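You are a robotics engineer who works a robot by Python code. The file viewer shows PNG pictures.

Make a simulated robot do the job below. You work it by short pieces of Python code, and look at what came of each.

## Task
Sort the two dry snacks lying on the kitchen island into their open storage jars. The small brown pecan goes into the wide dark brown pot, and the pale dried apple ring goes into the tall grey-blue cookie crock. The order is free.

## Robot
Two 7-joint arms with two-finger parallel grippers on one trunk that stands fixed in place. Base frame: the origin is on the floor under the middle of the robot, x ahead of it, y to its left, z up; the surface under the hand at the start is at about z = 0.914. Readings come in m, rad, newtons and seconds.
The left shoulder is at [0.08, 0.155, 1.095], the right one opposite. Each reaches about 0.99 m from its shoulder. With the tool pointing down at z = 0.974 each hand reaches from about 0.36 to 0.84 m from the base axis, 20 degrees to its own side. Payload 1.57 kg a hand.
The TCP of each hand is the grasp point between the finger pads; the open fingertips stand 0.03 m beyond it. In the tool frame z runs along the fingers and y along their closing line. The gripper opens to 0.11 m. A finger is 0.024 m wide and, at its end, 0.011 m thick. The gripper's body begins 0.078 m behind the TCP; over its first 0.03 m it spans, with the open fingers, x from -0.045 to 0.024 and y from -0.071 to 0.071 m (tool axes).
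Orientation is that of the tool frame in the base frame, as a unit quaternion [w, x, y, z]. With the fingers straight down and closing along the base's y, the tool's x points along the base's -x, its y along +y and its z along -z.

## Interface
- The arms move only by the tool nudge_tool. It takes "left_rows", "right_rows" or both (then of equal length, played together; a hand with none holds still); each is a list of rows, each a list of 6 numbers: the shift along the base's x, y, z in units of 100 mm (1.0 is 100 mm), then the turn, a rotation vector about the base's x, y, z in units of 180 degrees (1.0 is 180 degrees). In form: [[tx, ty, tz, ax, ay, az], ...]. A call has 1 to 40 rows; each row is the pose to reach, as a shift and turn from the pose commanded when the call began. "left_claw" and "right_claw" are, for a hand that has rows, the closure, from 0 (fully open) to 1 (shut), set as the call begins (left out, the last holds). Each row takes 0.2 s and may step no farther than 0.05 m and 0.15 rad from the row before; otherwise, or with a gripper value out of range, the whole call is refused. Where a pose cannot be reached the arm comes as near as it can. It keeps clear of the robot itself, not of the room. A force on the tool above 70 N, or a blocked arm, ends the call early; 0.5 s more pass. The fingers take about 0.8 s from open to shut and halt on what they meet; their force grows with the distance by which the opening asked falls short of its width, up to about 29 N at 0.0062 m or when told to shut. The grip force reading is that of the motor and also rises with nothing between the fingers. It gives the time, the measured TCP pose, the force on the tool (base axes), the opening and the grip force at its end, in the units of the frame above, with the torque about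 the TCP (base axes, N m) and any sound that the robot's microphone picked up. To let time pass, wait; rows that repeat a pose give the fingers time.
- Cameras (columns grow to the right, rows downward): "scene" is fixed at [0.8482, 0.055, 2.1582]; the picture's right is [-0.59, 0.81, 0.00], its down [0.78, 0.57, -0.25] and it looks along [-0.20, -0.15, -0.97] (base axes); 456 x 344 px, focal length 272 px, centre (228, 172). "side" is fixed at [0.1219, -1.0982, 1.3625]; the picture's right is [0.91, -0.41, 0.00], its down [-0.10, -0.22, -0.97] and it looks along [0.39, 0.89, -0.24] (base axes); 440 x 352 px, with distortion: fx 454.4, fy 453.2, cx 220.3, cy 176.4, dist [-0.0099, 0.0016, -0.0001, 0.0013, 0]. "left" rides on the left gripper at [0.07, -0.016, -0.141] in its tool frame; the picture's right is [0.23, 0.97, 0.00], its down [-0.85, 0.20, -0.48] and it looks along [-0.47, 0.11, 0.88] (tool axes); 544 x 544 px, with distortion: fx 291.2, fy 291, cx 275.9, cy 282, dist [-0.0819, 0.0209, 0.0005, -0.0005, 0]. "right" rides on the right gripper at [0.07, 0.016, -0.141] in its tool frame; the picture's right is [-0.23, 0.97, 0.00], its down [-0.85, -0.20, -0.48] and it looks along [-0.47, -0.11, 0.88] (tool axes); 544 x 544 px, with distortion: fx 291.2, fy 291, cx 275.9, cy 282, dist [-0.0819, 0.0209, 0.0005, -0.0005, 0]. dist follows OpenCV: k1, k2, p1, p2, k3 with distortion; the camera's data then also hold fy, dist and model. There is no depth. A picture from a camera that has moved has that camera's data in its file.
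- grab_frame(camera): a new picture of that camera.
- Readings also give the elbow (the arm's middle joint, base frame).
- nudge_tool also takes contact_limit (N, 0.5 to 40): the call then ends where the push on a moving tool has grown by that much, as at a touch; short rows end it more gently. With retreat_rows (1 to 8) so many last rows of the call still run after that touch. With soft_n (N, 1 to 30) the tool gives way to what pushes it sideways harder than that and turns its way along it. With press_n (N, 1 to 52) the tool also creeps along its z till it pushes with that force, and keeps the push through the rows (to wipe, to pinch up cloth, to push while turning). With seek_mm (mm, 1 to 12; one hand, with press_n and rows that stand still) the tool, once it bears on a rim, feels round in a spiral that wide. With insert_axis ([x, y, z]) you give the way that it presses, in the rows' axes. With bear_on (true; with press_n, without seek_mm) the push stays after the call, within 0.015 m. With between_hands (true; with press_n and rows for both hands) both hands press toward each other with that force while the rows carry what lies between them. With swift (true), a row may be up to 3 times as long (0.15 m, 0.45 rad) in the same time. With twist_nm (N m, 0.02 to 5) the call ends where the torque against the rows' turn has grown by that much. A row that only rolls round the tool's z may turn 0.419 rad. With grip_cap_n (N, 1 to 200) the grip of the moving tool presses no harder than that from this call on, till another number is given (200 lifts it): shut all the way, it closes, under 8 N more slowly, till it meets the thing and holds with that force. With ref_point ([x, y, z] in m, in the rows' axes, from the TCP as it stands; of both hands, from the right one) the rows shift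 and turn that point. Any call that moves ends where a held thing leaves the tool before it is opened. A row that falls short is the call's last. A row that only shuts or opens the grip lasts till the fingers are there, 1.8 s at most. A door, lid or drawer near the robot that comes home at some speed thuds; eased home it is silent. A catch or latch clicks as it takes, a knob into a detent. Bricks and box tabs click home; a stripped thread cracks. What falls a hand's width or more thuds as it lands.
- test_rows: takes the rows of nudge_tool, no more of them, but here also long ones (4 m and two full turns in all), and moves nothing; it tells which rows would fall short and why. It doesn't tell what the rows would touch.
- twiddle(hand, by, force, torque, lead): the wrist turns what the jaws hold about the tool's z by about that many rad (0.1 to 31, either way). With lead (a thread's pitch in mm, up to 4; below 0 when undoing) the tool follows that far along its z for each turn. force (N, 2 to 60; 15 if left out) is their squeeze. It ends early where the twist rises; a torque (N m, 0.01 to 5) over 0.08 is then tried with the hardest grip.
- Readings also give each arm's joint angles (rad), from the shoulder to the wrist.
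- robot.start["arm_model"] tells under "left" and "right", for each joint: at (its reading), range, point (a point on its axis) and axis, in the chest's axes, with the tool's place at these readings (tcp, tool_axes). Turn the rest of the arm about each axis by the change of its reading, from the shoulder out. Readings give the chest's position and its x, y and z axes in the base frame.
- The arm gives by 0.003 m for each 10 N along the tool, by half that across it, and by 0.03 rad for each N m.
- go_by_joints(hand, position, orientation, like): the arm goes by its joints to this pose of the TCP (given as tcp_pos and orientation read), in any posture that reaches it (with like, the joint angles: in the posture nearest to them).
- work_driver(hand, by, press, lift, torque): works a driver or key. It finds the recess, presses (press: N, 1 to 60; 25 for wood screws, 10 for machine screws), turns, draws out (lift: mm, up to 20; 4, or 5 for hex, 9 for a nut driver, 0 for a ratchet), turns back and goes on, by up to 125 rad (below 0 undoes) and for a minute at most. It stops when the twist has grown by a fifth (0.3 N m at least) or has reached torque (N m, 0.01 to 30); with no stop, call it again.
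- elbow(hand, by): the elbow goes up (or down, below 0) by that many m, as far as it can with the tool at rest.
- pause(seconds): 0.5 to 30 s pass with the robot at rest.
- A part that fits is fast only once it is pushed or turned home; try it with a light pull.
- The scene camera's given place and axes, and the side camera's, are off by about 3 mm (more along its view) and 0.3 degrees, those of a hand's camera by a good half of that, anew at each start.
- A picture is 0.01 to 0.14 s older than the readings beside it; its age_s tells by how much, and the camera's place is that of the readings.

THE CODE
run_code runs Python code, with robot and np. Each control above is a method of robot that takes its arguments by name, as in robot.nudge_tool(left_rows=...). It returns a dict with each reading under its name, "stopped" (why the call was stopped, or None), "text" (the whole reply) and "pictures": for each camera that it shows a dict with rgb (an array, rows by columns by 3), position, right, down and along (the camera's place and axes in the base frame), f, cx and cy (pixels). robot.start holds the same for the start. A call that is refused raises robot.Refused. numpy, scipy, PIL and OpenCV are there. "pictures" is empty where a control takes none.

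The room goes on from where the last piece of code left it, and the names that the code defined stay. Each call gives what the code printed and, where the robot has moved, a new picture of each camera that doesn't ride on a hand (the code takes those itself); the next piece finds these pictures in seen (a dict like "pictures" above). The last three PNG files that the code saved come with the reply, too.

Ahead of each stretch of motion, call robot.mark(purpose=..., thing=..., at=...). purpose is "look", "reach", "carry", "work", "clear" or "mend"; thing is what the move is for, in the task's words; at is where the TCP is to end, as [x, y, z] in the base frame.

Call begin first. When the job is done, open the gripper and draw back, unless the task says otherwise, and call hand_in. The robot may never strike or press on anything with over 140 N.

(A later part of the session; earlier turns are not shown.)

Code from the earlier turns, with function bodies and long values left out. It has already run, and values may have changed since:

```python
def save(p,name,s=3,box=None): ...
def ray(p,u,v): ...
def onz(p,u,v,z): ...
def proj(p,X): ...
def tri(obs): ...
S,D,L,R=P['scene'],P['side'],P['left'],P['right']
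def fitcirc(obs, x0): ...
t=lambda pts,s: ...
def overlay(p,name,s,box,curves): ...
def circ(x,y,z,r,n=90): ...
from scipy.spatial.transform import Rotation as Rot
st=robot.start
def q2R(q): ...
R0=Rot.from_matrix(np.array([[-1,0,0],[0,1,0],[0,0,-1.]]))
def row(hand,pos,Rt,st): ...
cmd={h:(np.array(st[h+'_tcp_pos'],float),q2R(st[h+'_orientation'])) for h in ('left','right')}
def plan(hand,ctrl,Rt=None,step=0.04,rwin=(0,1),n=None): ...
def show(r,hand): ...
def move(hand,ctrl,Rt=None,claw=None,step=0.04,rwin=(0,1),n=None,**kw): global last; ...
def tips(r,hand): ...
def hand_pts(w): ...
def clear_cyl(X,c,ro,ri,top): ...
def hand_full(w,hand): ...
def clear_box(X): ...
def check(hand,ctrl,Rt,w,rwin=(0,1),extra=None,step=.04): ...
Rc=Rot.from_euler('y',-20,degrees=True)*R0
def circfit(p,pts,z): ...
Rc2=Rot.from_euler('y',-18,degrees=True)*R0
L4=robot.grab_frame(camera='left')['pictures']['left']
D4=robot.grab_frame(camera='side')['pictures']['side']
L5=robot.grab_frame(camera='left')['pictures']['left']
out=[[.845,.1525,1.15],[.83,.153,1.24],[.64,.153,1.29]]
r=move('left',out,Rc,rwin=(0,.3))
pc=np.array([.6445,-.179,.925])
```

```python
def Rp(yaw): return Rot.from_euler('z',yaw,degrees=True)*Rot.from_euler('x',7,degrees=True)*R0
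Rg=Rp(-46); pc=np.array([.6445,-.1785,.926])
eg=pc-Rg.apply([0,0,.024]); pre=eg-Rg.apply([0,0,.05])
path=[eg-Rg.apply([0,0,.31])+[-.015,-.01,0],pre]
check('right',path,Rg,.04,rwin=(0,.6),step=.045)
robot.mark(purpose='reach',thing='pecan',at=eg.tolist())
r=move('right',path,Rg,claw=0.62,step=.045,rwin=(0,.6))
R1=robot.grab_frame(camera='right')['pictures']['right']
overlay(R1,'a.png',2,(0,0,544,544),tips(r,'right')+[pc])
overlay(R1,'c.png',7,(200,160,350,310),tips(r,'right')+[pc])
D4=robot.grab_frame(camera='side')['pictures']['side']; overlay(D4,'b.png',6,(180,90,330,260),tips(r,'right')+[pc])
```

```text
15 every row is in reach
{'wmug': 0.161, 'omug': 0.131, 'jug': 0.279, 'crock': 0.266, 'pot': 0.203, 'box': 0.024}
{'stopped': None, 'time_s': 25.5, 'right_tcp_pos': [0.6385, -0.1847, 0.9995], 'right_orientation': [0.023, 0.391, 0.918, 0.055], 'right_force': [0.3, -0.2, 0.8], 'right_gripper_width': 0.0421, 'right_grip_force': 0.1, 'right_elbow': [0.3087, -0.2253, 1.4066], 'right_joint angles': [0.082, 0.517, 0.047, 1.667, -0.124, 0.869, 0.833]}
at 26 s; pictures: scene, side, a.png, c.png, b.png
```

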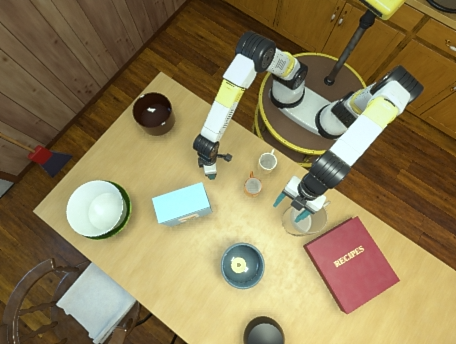

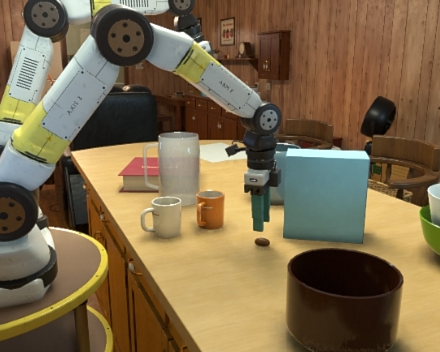

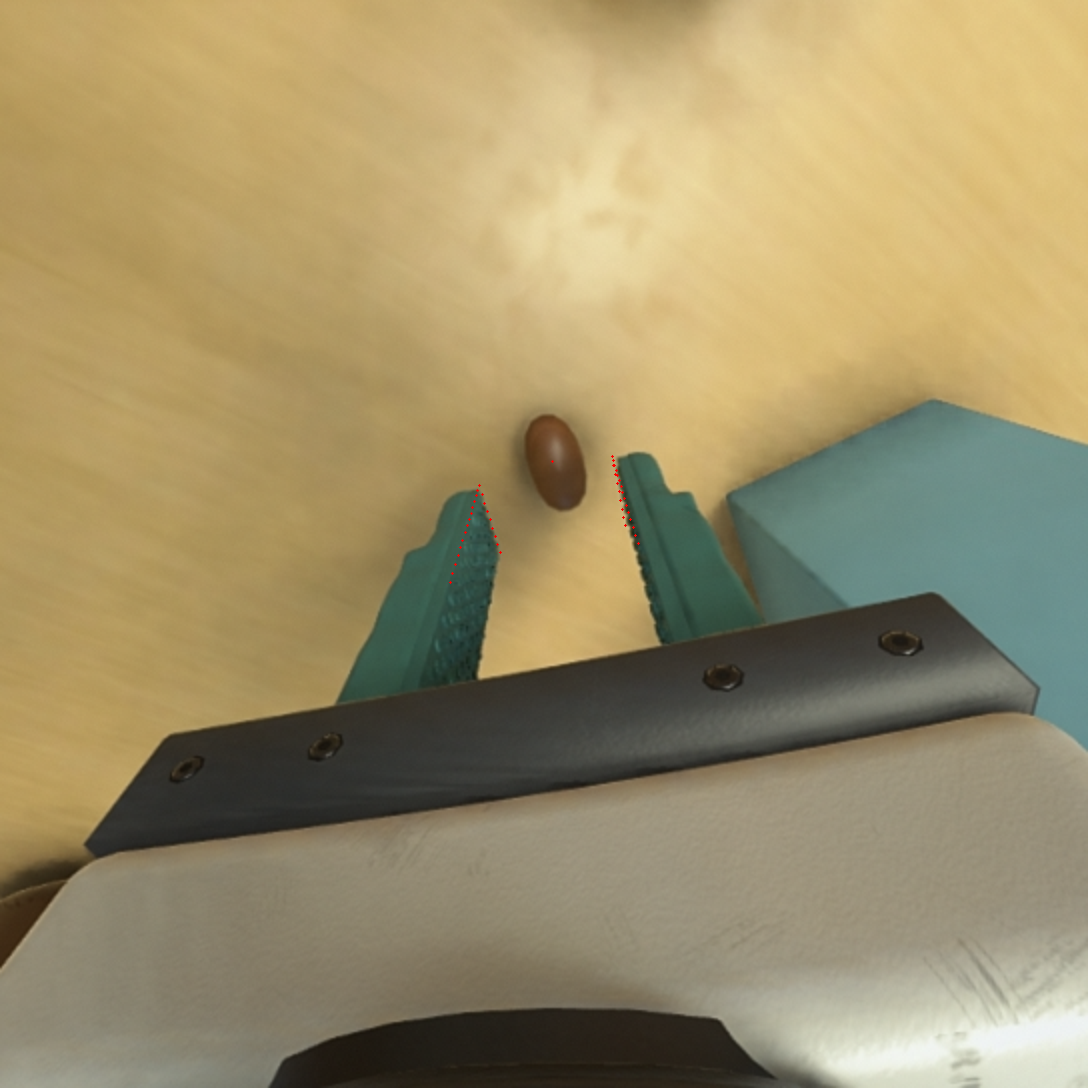

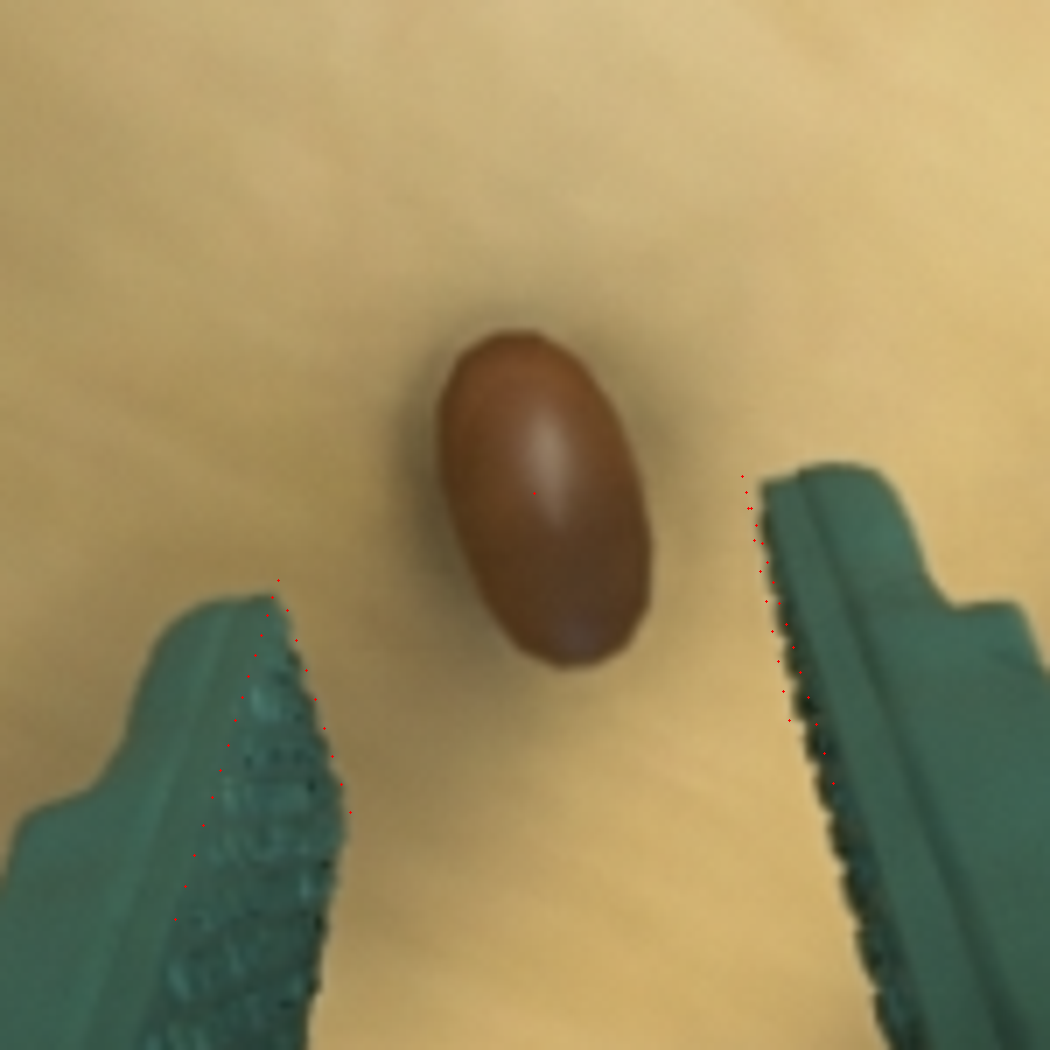

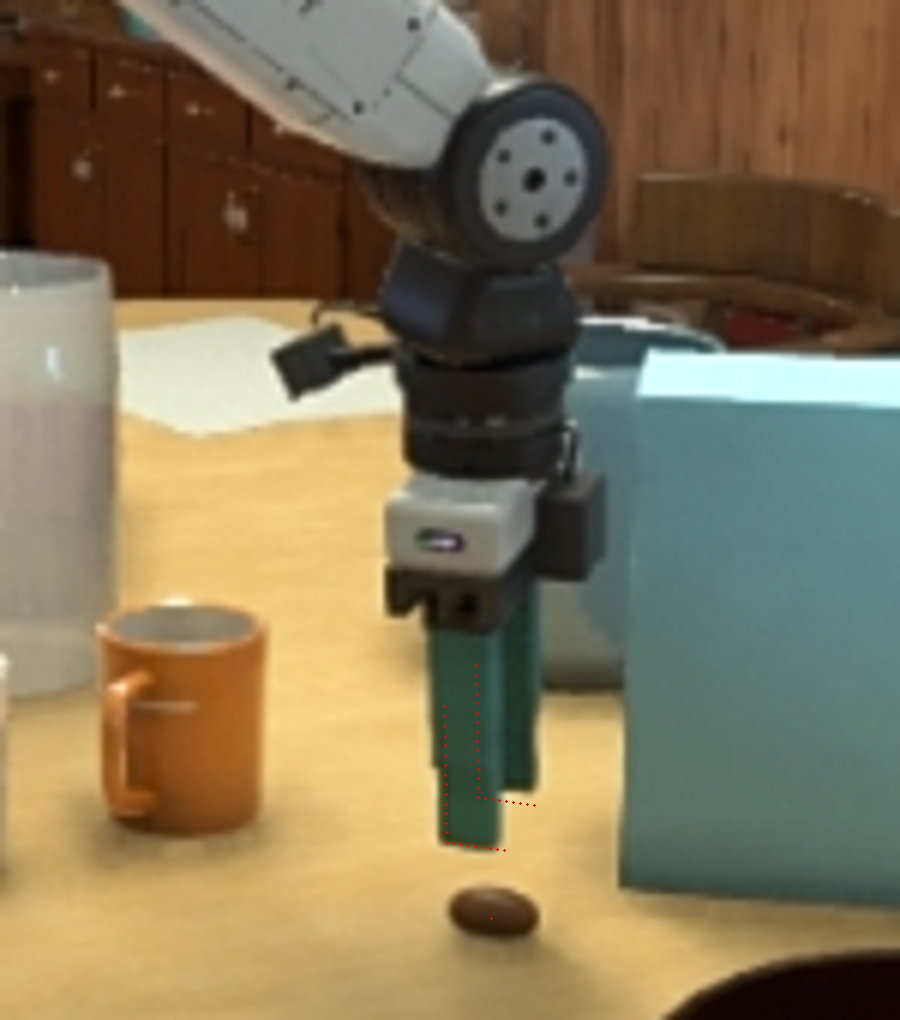

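```python
print(onz(R1,200+545/7,160+500/7,.926),onz(R1,728/2,495/2,.915))
r=move('right',[eg+[.0005,0,.0005]],step=.012,contact_limit=4)
if r['right_tcp_pos'][2]<.955:
    r=robot.nudge_tool(right_rows=[[0,0,0,0,0,0]],right_claw=1.0,grip_cap_n=10); show(r,'right')
R2=robot.grab_frame(camera='right')['pictures']['right']; save(R2,'a.png',4,(160,150,400,360))
for yaw in (-46,):
    Rpot=Rot.from_euler('z',yaw,degrees=True)*R0
    path=[eg-Rg.apply([0,0,.17]),[.59,-.25,1.16],[.58,-.55,1.17],[.578,-.56,1.085]]
    check('right',path,Rpot,.023,rwin=(.4,.9))
```

```text
[ 0.6459 -0.1785  0.926 ] [ 0.7223 -0.1568  0.915 ]
{'stopped': None, 'time_s': 27.8, 'right_tcp_pos': [0.6415, -0.1777, 0.9502], 'right_orientation': [0.023, 0.391, 0.918, 0.055], 'right_force': [-0.4, 0.2, 0.5], 'right_gripper_width': 0.0421, 'right_grip_force': 0.0, 'right_elbow': [0.329, -0.2203, 1.3924], 'right_joint angles': [0.077, 0.59, 0.037, 1.7, -0.131, 0.764, 0.841]}
{'stopped': None, 'time_s': 29.9, 'right_tcp_pos': [0.6414, -0.1777, 0.9502], 'right_orientation': [0.024, 0.391, 0.918, 0.056], 'right_force': [-0.5, -0.3, -0.1], 'right_gripper_width': 0.0213, 'right_grip_force': 7.8, 'right_elbow': [0.329, -0.2203, 1.3924], 'right_joint angles': [0.075, 0.588, 0.035, 1.703, -0.131, 0.759, 0.841]}
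17 every row is in reach
{'wmug': 0.133, 'omug': 0.09, 'jug': 0.275, 'crock': 0.26, 'pot': 0.059, 'box': 0.018}
at 30 s; pictures: scene, side, a.png
```

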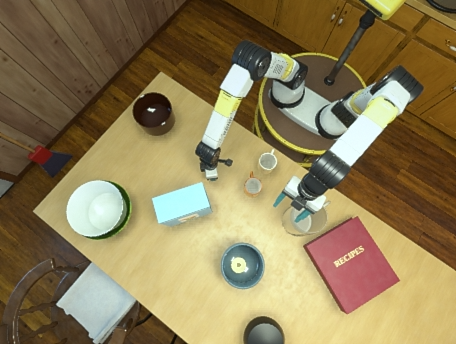

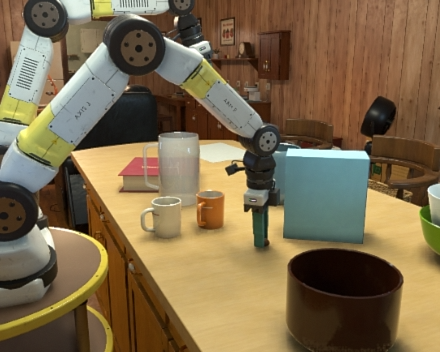

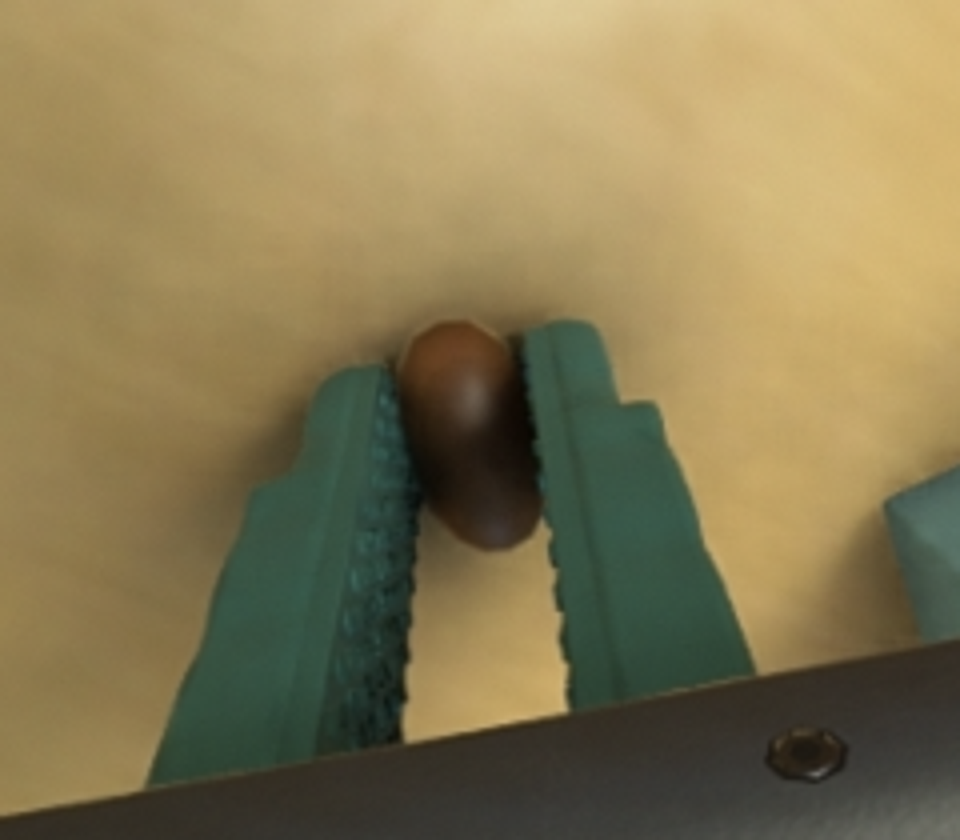

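```python
bc=np.array([.722,-.156])
path=[[.612,-.192,1.1],[.57,-.25,1.16],[.577,-.55,1.17],[.577,-.561,1.085]]
check('right',path,Rpot,.023,rwin=(.4,.9))
robot.mark(purpose='carry',thing='pecan',at=[.577,-.561,.962])
r=move('right',path,Rpot,rwin=(.4,.9))
R3=robot.grab_frame(camera='right')['pictures']['right']
overlay(R3,'a.png',2,(0,0,544,544),[circ(.577,-.561,1.034,.09),circ(.577,-.561,1.034,.083)])
D4=robot.grab_frame(camera='side')['pictures']['side']; save(D4,'b.png',2.5)
```

```text
17 every row is in reach
{'wmug': 0.133, 'omug': 0.09, 'jug': 0.275, 'crock': 0.26, 'pot': 0.058, 'box': 0.014}
{'stopped': None, 'time_s': 33.8, 'right_tcp_pos': [0.5771, -0.5621, 1.0831], 'right_orientation': [-0.001, 0.39, 0.921, 0.002], 'right_force': [-0.1, 0.8, -0.3], 'right_gripper_width': 0.0212, 'right_grip_force': 8.3, 'right_elbow': [0.2976, -0.3504, 1.3602], 'right_joint angles': [0.599, 0.634, -0.073, 1.044, -0.082, 1.368, 0.157]}
at 34 s; pictures: scene, side, a.png, b.png
```

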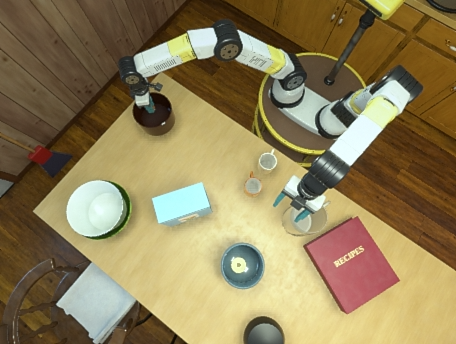

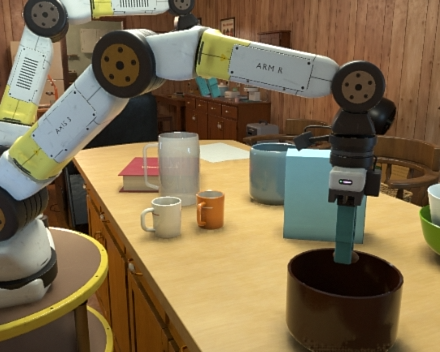

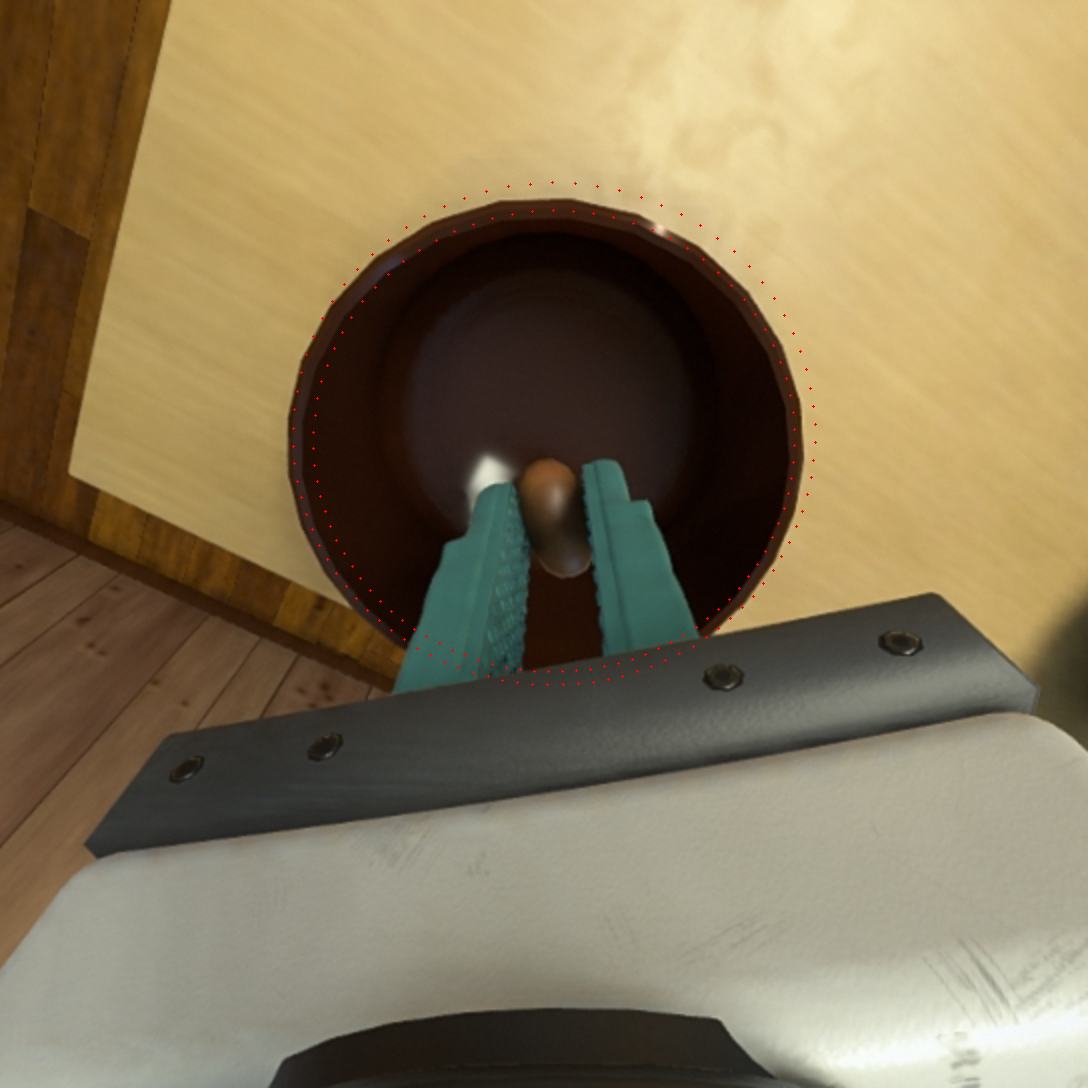

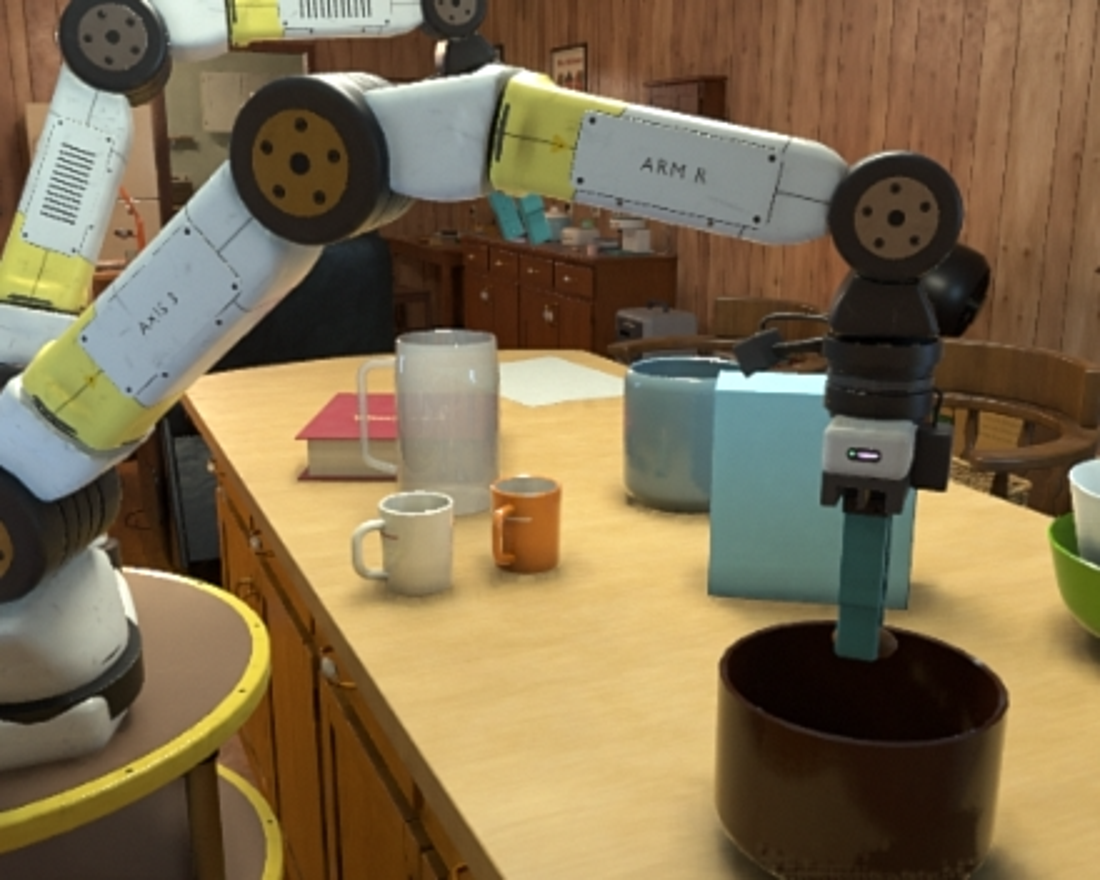

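```python
robot.mark(purpose='carry',thing='pecan',at=[.576,-.563,.957])
r=move('right',[[.576,-.563,.982]],step=.03)
r=move('right',[[.576,-.563,.957]],step=.005,contact_limit=2.5)
R4=robot.grab_frame(camera='right')['pictures']['right']; save(R4,'a.png',1.5)
```

```text
{'stopped': None, 'time_s': 35.9, 'right_tcp_pos': [0.576, -0.5615, 0.9815], 'right_orientation': [0.0, 0.39, 0.921, 0.001], 'right_force': [-0.6, 0.0, -0.2], 'right_gripper_width': 0.0212, 'right_grip_force': 8.3, 'right_elbow': [0.311, -0.3591, 1.3447], 'right_joint angles': [0.613, 0.695, -0.08, 1.225, -0.079, 1.122, 0.159]}
{'stopped': None, 'time_s': 37.6, 'right_tcp_pos': [0.5746, -0.5625, 0.9572], 'right_orientation': [-0.001, 0.39, 0.921, 0.002], 'right_force': [0.8, 0.6, 0.3], 'right_gripper_width': 0.0212, 'right_grip_force': 8.3, 'right_elbow': [0.3139, -0.3635, 1.3357], 'right_joint angles': [0.618, 0.719, -0.082, 1.248, -0.077, 1.073, 0.155]}
at 38 s; pictures: scene, side, a.png
```

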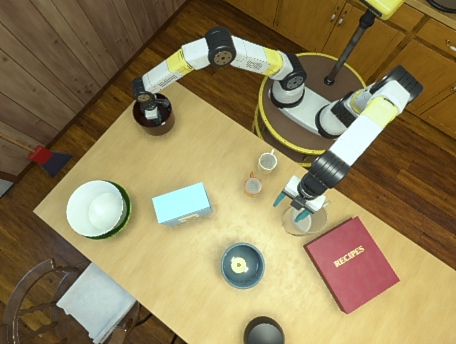

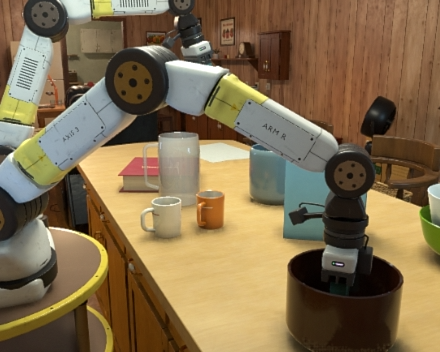

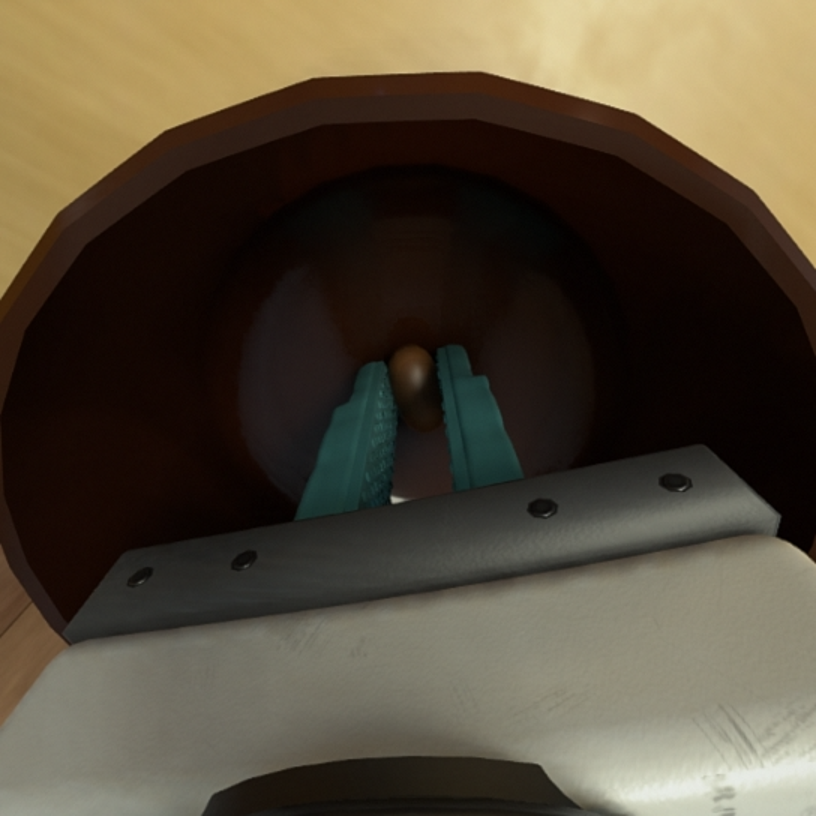

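```python
robot.mark(purpose='clear',thing='pecan',at=[.55,-.535,1.22])
r=robot.nudge_tool(right_rows=[[0,0,0,0,0,0]],right_claw=0.5); show(r,'right')
r=move('right',[[.576,-.563,1.12],[.575,-.56,1.16],[.55,-.535,1.22]],step=.04)
R5=robot.grab_frame(camera='right')['pictures']['right']; save(R5,'a.png',1.8)
S5=robot.grab_frame(camera='scene')['pictures']['scene']; save(S5,'b.png',3)
D5=robot.grab_frame(camera='side')['pictures']['side']
d1=np.abs(S5['rgb'].astype(int)-S['rgb'].astype(int)); d2=np.abs(D5['rgb'].astype(int)-D['rgb'].astype(int))
save({'rgb':np.clip(np.hstack([d1,d2[:344]])*3,0,255)},'c.png',1.6)
```

```text
{'stopped': None, 'time_s': 38.4, 'right_tcp_pos': [0.5751, -0.5626, 0.957], 'right_orientation': [-0.001, 0.39, 0.921, 0.002], 'right_force': [0.5, -0.8, -0.5], 'right_gripper_width': 0.0548, 'right_grip_force': 0.0, 'right_elbow': [0.3131, -0.3636, 1.3362], 'right_joint angles': [0.618, 0.723, -0.082, 1.244, -0.075, 1.077, 0.155]}
{'stopped': None, 'time_s': 40.8, 'right_tcp_pos': [0.5507, -0.5338, 1.2194], 'right_orientation': [-0.001, 0.39, 0.921, 0.002], 'right_force': [0.2, -0.1, -0.5], 'right_gripper_width': 0.0548, 'right_grip_force': 0.0, 'right_elbow': [0.2721, -0.3276, 1.3919], 'right_joint angles': [0.545, 0.518, -0.096, 0.862, -0.079, 1.667, 0.162]}
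at 41 s; pictures: scene, side, a.png, b.png, c.png
```

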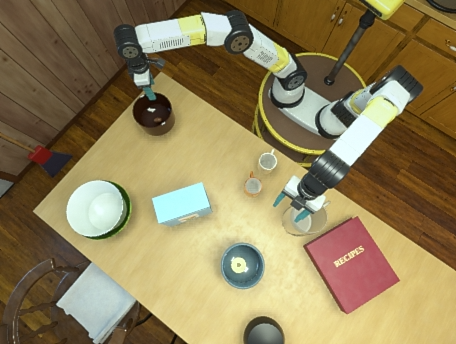

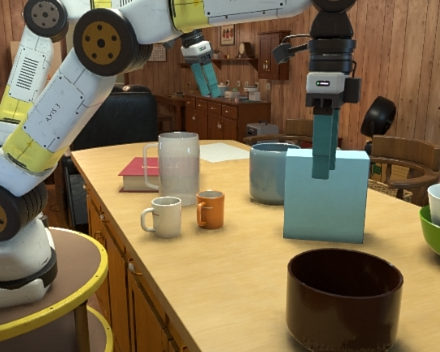

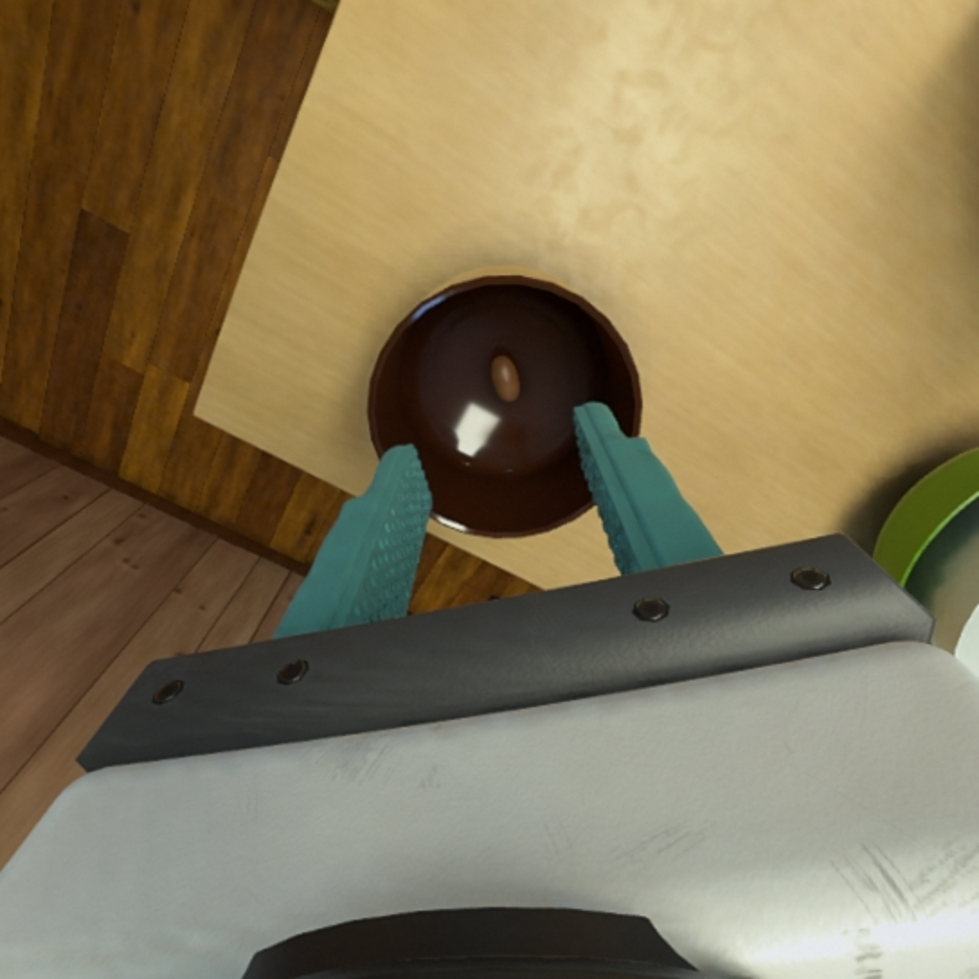

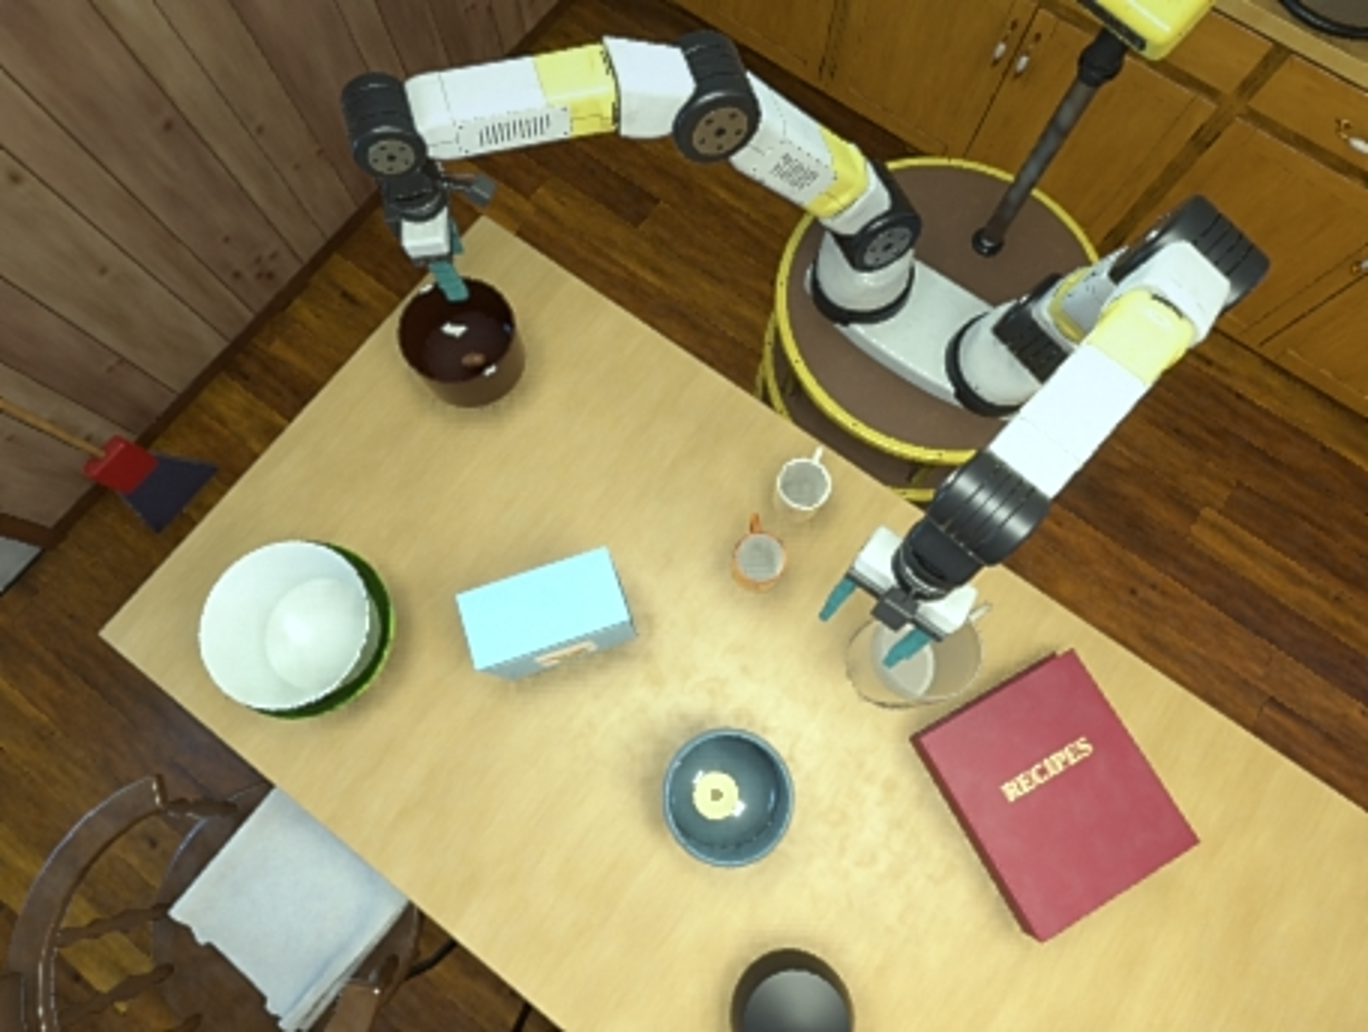

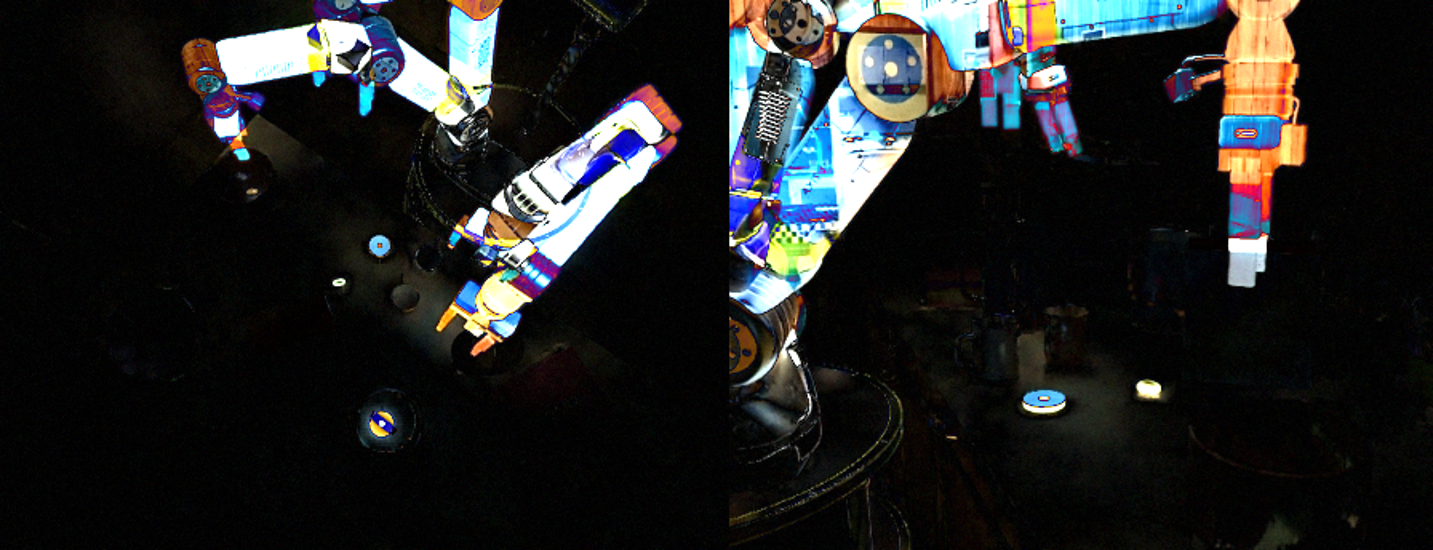

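Request:
hand_in()

```text
Handed in.
```

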